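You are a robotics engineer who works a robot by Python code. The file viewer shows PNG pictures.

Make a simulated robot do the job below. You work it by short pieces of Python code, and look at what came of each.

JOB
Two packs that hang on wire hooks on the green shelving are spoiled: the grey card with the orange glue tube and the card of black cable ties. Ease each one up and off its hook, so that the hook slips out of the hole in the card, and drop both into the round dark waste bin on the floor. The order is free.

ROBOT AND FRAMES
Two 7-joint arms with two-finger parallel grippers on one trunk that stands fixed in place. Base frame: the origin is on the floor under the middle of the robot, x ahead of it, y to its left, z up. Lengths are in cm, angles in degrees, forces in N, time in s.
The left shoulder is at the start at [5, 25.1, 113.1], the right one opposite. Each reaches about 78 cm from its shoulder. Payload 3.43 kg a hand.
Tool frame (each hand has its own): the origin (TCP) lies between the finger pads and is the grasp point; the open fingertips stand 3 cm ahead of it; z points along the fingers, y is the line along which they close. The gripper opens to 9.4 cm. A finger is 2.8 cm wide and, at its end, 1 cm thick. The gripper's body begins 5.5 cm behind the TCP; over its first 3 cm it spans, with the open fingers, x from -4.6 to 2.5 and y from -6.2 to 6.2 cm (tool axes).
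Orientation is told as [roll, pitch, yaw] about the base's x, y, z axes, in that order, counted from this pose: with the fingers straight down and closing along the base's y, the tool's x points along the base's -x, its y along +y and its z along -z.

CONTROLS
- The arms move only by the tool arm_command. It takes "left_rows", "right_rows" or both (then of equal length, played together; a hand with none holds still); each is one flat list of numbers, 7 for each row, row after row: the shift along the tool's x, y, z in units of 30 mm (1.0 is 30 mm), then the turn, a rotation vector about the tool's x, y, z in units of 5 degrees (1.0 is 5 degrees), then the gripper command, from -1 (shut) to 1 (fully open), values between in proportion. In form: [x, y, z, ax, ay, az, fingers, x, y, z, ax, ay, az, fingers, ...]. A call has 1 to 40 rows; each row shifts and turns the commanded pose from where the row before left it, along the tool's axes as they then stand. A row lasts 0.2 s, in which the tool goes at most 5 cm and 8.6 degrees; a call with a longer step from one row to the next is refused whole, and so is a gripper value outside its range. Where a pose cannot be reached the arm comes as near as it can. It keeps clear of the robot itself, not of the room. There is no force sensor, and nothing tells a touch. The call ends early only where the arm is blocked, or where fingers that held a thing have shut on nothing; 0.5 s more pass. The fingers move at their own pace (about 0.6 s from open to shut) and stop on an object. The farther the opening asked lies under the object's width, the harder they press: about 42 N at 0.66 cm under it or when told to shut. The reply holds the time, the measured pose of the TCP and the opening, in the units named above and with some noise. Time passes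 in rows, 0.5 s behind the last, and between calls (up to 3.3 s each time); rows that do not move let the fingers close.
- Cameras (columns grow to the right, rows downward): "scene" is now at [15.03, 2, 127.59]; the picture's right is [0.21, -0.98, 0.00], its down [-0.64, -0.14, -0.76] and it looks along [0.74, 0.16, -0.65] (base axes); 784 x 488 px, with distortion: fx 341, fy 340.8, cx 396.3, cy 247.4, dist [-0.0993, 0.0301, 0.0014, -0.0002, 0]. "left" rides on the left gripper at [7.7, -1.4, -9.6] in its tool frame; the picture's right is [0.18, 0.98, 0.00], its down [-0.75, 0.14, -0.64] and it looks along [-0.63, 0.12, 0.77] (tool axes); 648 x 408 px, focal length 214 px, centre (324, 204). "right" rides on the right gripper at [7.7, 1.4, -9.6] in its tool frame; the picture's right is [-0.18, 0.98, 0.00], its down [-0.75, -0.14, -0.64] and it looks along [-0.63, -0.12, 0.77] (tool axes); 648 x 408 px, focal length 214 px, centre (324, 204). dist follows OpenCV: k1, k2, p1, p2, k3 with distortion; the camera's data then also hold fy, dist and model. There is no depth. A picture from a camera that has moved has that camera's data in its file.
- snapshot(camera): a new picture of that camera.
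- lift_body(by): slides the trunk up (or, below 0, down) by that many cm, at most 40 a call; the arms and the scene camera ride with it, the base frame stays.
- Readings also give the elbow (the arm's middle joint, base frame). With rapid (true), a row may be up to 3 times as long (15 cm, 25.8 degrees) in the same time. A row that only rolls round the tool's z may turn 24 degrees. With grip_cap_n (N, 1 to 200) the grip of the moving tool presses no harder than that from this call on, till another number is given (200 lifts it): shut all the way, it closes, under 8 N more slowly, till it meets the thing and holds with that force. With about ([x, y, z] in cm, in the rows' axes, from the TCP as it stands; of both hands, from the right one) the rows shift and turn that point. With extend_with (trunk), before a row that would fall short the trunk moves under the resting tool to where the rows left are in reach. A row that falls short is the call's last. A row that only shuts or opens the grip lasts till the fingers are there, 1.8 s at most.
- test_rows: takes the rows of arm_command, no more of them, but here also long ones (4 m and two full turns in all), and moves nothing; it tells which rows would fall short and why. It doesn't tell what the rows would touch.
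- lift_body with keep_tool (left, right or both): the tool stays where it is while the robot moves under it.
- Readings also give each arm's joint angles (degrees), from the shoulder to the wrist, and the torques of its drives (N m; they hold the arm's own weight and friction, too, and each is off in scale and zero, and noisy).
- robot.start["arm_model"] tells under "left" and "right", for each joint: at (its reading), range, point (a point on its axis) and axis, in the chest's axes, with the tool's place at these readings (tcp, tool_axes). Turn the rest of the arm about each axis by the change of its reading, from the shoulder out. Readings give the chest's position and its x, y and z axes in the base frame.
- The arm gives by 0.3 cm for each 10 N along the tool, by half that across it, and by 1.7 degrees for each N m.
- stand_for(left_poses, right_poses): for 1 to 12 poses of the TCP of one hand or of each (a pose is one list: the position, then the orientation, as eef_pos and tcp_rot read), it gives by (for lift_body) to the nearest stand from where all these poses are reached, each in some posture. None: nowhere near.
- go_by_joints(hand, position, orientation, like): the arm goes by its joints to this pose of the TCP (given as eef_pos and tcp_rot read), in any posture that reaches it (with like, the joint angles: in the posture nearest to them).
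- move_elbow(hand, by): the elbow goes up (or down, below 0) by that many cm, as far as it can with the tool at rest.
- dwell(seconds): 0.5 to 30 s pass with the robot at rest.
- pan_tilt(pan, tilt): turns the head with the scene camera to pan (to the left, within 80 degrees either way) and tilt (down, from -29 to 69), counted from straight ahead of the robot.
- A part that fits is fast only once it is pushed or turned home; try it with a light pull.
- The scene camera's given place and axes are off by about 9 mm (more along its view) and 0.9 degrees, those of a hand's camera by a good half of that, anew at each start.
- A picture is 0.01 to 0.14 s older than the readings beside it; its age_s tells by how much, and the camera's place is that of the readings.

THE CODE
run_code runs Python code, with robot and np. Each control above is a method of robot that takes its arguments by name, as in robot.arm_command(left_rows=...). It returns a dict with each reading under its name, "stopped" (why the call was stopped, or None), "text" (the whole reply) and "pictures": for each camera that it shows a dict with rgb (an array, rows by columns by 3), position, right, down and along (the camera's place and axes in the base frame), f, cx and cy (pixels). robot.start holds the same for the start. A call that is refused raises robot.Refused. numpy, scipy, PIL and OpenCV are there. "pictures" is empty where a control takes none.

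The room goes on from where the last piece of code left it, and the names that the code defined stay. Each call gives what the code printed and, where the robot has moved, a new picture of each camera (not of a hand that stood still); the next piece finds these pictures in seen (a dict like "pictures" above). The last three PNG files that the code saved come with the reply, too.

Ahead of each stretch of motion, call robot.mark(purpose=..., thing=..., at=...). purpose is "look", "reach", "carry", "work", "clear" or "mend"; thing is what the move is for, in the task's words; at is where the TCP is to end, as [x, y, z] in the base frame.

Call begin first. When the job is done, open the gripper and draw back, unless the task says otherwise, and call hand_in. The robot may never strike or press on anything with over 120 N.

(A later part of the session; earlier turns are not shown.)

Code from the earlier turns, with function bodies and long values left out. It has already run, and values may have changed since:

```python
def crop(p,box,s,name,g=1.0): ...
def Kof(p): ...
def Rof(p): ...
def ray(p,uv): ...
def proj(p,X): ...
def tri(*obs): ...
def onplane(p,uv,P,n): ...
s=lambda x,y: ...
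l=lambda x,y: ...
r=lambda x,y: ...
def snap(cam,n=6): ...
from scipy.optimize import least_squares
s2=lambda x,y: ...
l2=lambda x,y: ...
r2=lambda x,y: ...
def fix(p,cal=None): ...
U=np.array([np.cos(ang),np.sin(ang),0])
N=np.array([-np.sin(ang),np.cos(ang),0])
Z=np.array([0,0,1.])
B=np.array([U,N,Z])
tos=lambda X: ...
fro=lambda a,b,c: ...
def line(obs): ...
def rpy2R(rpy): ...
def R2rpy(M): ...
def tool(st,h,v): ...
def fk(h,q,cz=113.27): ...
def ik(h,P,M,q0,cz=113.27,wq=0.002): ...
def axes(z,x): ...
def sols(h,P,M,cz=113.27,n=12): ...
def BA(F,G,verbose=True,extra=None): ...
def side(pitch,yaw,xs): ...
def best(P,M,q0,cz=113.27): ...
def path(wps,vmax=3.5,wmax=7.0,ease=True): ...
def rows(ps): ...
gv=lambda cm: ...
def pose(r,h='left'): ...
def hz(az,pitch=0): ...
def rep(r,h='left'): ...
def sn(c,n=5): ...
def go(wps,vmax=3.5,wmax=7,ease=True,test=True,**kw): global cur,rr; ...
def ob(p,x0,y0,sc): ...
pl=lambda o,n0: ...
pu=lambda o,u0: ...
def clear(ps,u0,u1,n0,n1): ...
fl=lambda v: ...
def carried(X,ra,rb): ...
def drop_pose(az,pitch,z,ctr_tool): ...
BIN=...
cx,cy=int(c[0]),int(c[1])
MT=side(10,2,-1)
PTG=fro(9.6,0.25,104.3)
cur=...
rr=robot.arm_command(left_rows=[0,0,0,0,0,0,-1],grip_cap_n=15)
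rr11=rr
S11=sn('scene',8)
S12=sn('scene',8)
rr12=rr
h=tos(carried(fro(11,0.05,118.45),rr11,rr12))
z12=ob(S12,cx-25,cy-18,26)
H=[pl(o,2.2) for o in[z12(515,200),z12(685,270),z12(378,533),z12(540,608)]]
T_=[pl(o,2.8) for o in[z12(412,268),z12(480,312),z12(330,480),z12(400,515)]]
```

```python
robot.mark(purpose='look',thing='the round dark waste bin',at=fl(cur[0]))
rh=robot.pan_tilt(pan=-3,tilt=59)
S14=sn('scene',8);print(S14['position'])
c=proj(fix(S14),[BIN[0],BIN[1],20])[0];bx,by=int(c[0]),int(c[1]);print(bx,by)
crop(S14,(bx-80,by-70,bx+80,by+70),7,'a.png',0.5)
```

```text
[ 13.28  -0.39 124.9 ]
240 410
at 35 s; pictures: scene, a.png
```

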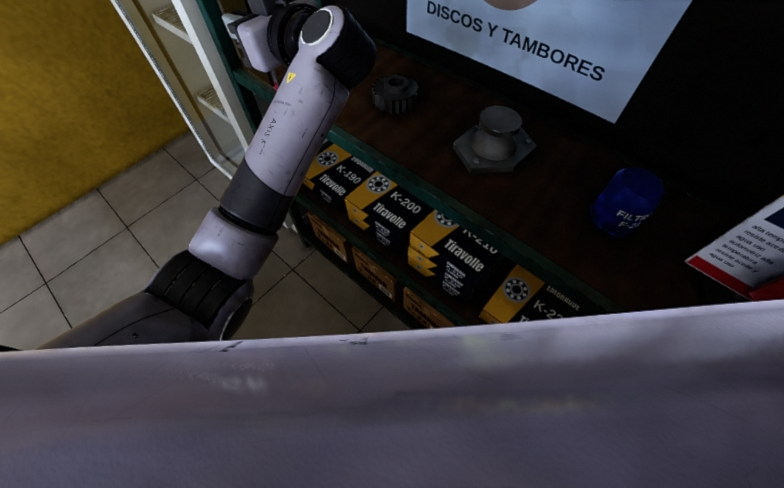

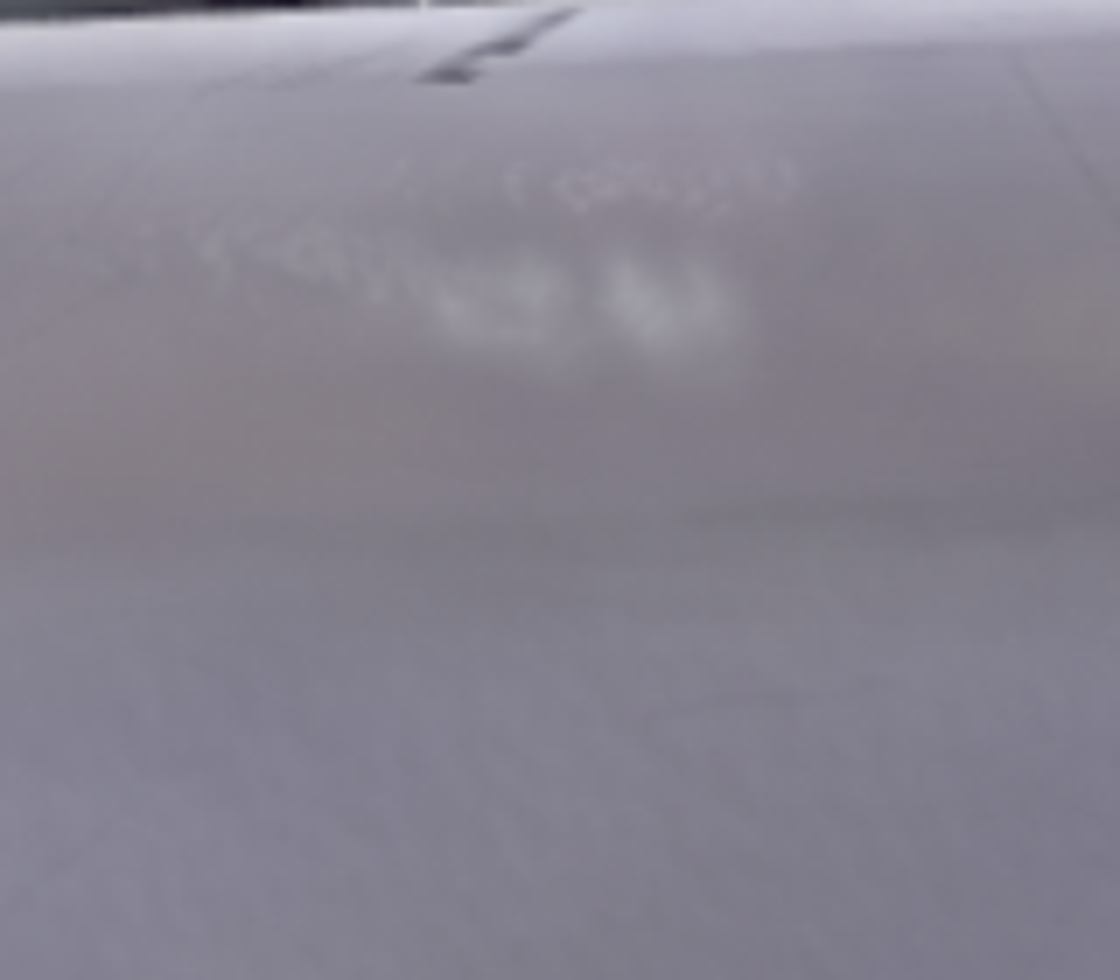

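```python
pa,ma=pose(rr11);ct2=ma.T@(fro(11.05,0.2,104)-pa)
PD2,MD2=drop_pose(60,14,52.5,ct2)
WB=[(fro(8,16,100),side(8,10,-1),-1),(np.array([41,33,83.]),hz(42,10),-1),(np.array([28.5,42,66.]),hz(53,12),-1),(PD2,MD2,-1)]
ps=path([tuple(cur)]+WB,4,7);lw=rows(ps);n=len(ps)-1
rw=[0,0,0,0,0,-24/5/n,1]*n
t=robot.test_rows(left_rows=lw,right_rows=rw)['text'];print(t)
if 'every row' in t:
    robot.mark(purpose='carry',thing='the card of black cable ties',at=fl(PD2))
    rr=robot.arm_command(left_rows=lw,right_rows=rw);cur=list(WB[-1]);rep(rr)
    R15=sn('right',8)
    c=proj(fix(R15),[BIN[0],BIN[1],20])[0];bx,by=int(c[0]),int(c[1]);print(bx,by)
    crop(R15,(bx-75,max(0,by-60),bx+95,by+60),7,'a.png',0.5)
```

```text
every row is in reach
t 39.0 stop None tcp [23.5  44.89 52.55] shelf [ 3.3  52.01 52.55] z [ 0.94  0.24 -0.24] y [-0.25  0.97  0.  ] open 1.49
 q [-5.6, 13.3, -31.0, 35.9, -78.1, -70.7, 153.9] tq [1.22, 4.87, 1.06, 1.66, -0.36, -0.82, -0.02] elbow [3.79, 30.97, 84.0] chest [0.02, -0.03, 113.1]
431 46
at 39 s; pictures: scene, right, left, a.png
```

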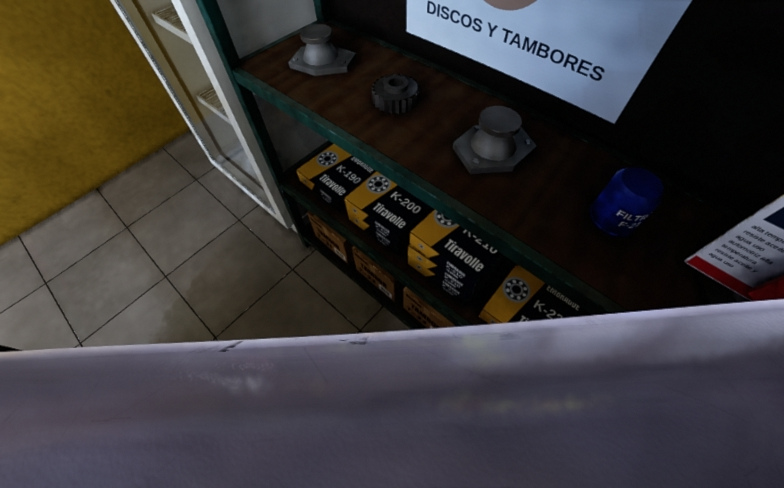

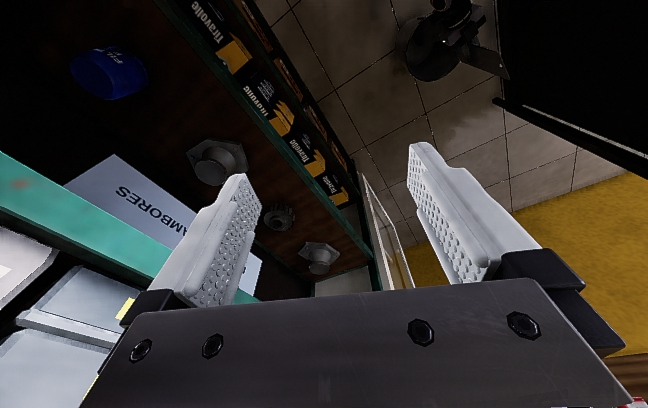

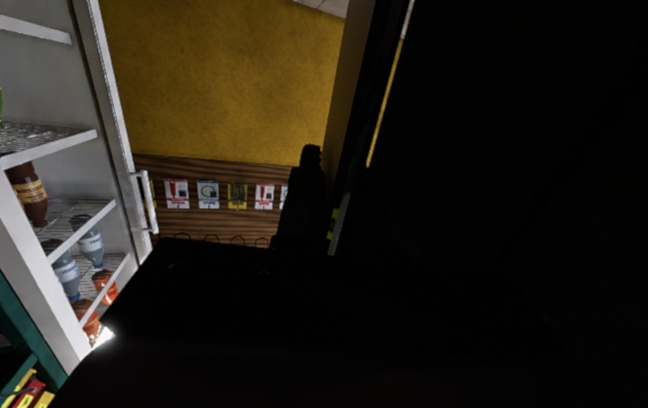

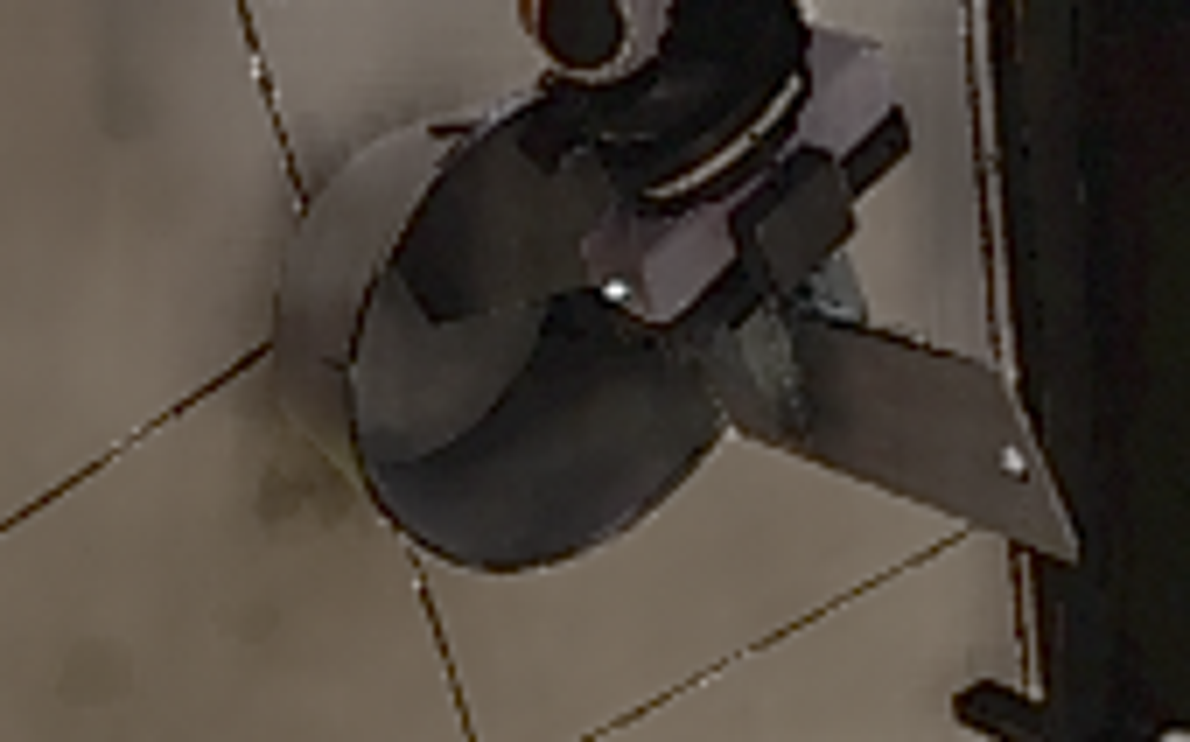

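```python
def enh(p,box,sc,name,hi=45):
    a=np.clip(p['rgb']/hi,0,1)*255;crop(a,box,sc,name,0.7)
R15=sn('right',14)
enh(R15,(390,0,480,90),11,'a.png')
k=ob(R15,bx-75,0,7)
for uv,z in[((440,322),.5),((388,262),.5),((590,280),15),((590,280),20)]:print(onplane(fix(R15),k(*uv)[1],(0,0,z),Z))
rimn=[k(*q)[1] for q in[(350,400),(400,530),(500,572),(620,535),(720,425),(440,170),(380,280)]]
print(least_squares(lambda x:[np.linalg.norm(onplane(fix(R15),uv,(0,0,BIN[2]),Z)[:2]-x[:2])-x[2] for uv in rimn],[25,45,11]).x)
```

```text
[24.73 47.49  0.5 ]
[22.48 42.29  0.5 ]
[20.96 50.33 15.  ]
[21.21 48.19 20.  ]
[24.44 45.37 11.62]
at 39 s; pictures: a.png
```

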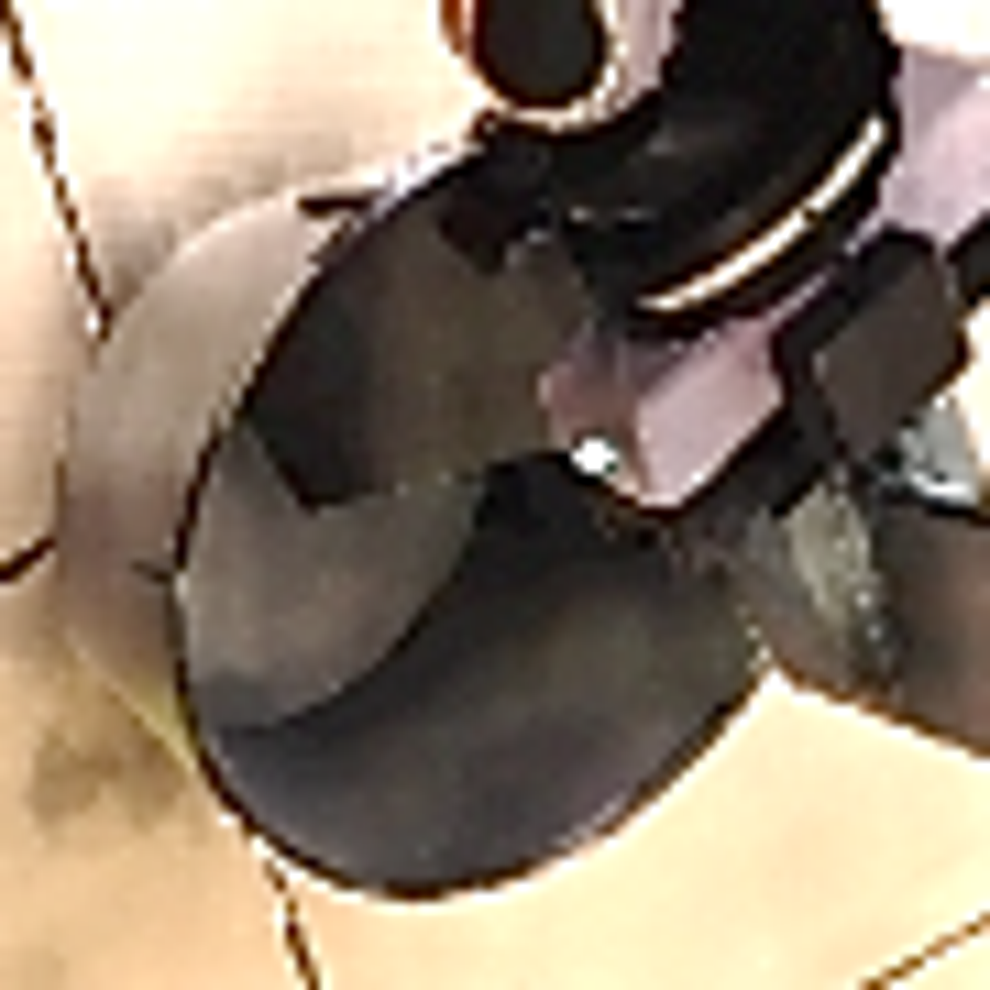

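```python
PE=PD2+[-1,3,23]
robot.mark(purpose='clear',thing='the card of black cable ties',at=fl(PE))
cur[2]=1
lw=[0,0,0,0,0,0,1]+rows(path([tuple(cur),(PE,hz(55,14),1)],4,7))
t=robot.test_rows(left_rows=lw)['text'];print(t)
if 'every row' in t:
    rr=robot.arm_command(left_rows=lw);cur=[PE,hz(55,14),1];rep(rr)
    R16=sn('right',12)
    enh(R16,(390,0,480,90),11,'a.png',60)
    crop(R16,(0,0,648,408),2,'b.png',0.5)
```

```text
every row is in reach
t 41.9 stop None tcp [22.49 48.   75.46] shelf [ 4.82 54.91 75.46] z [ 0.96  0.15 -0.25] y [-0.16  0.99  0.  ] open 9.4
 q [-44.1, 42.5, -14.1, 115.8, -58.8, -80.0, 117.5] tq [-1.21, 5.57, 2.53, 3.48, -0.93, -0.49, 0.02] elbow [-9.02, 44.89, 95.81] chest [0.02, -0.04, 113.04]
at 42 s; pictures: scene, left, a.png, b.png
```

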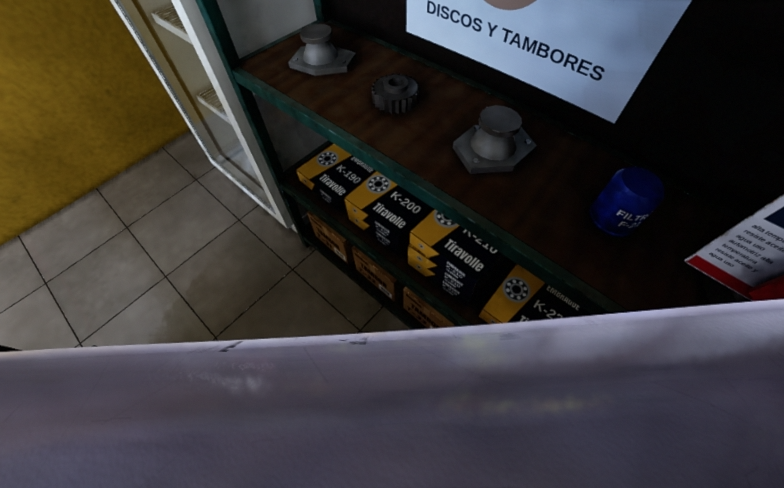

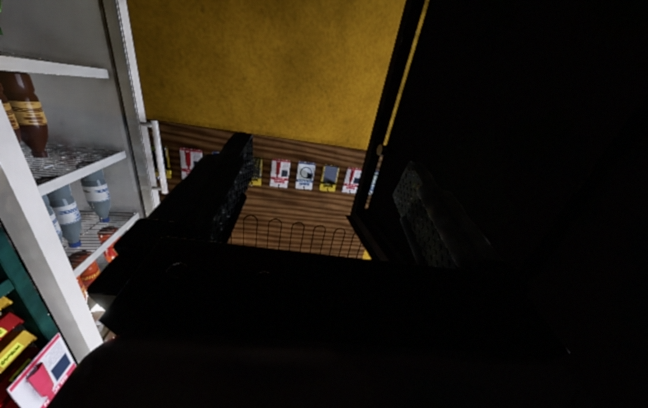

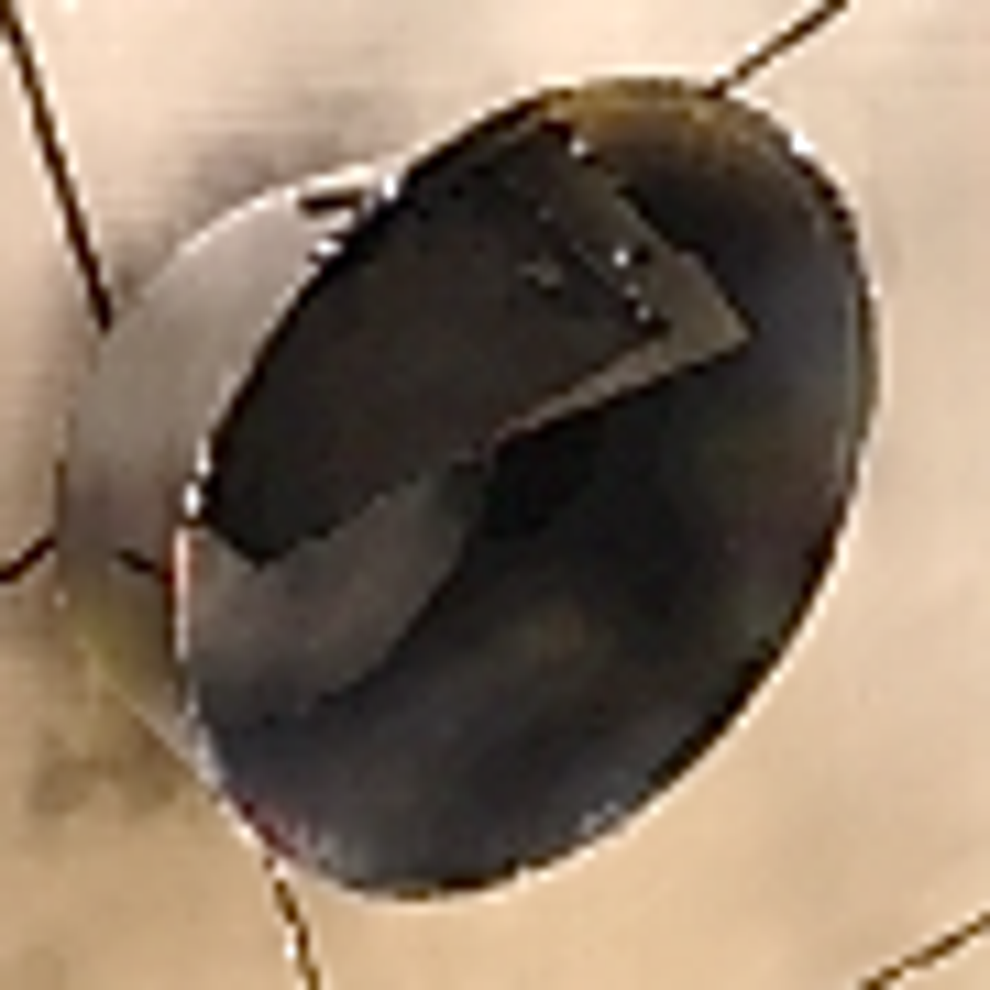

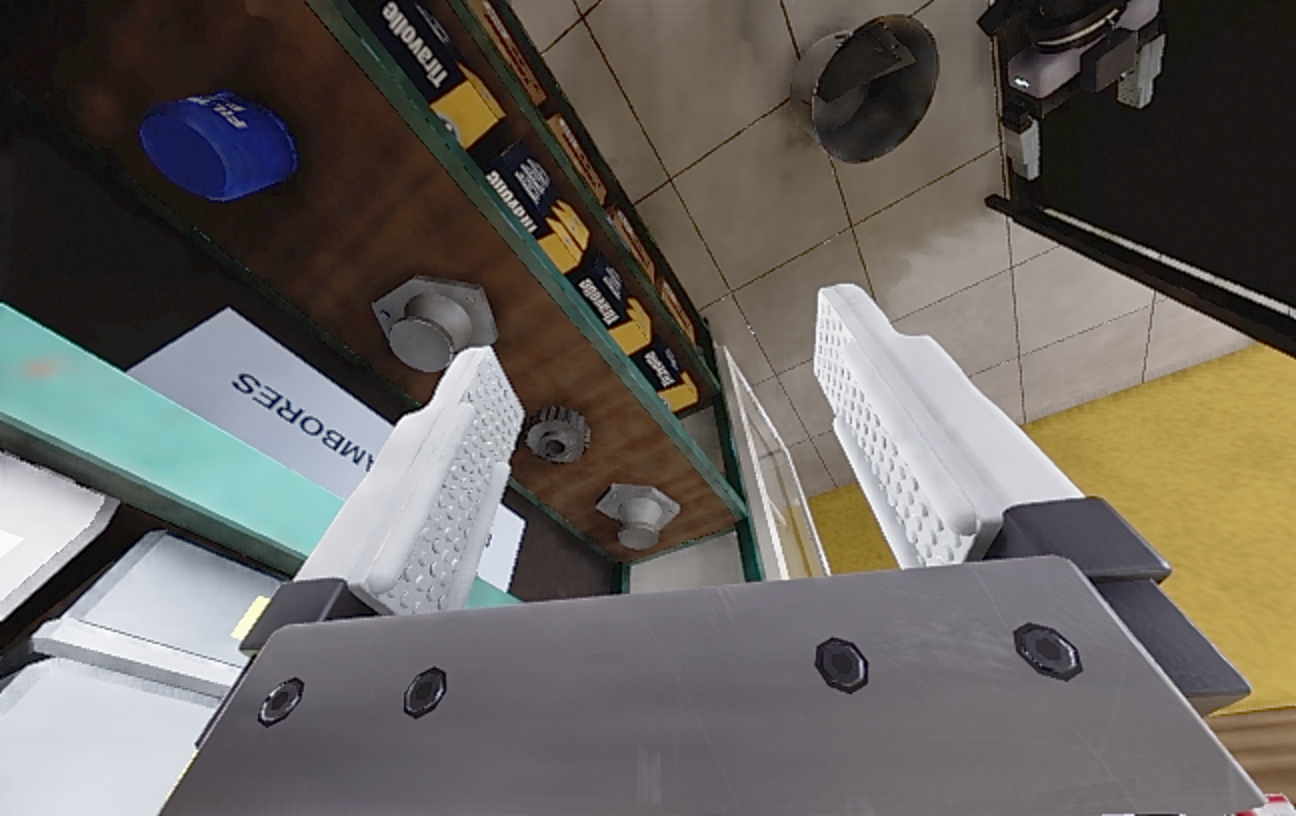

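Request:
hand_in()

```text
Handed in.
```

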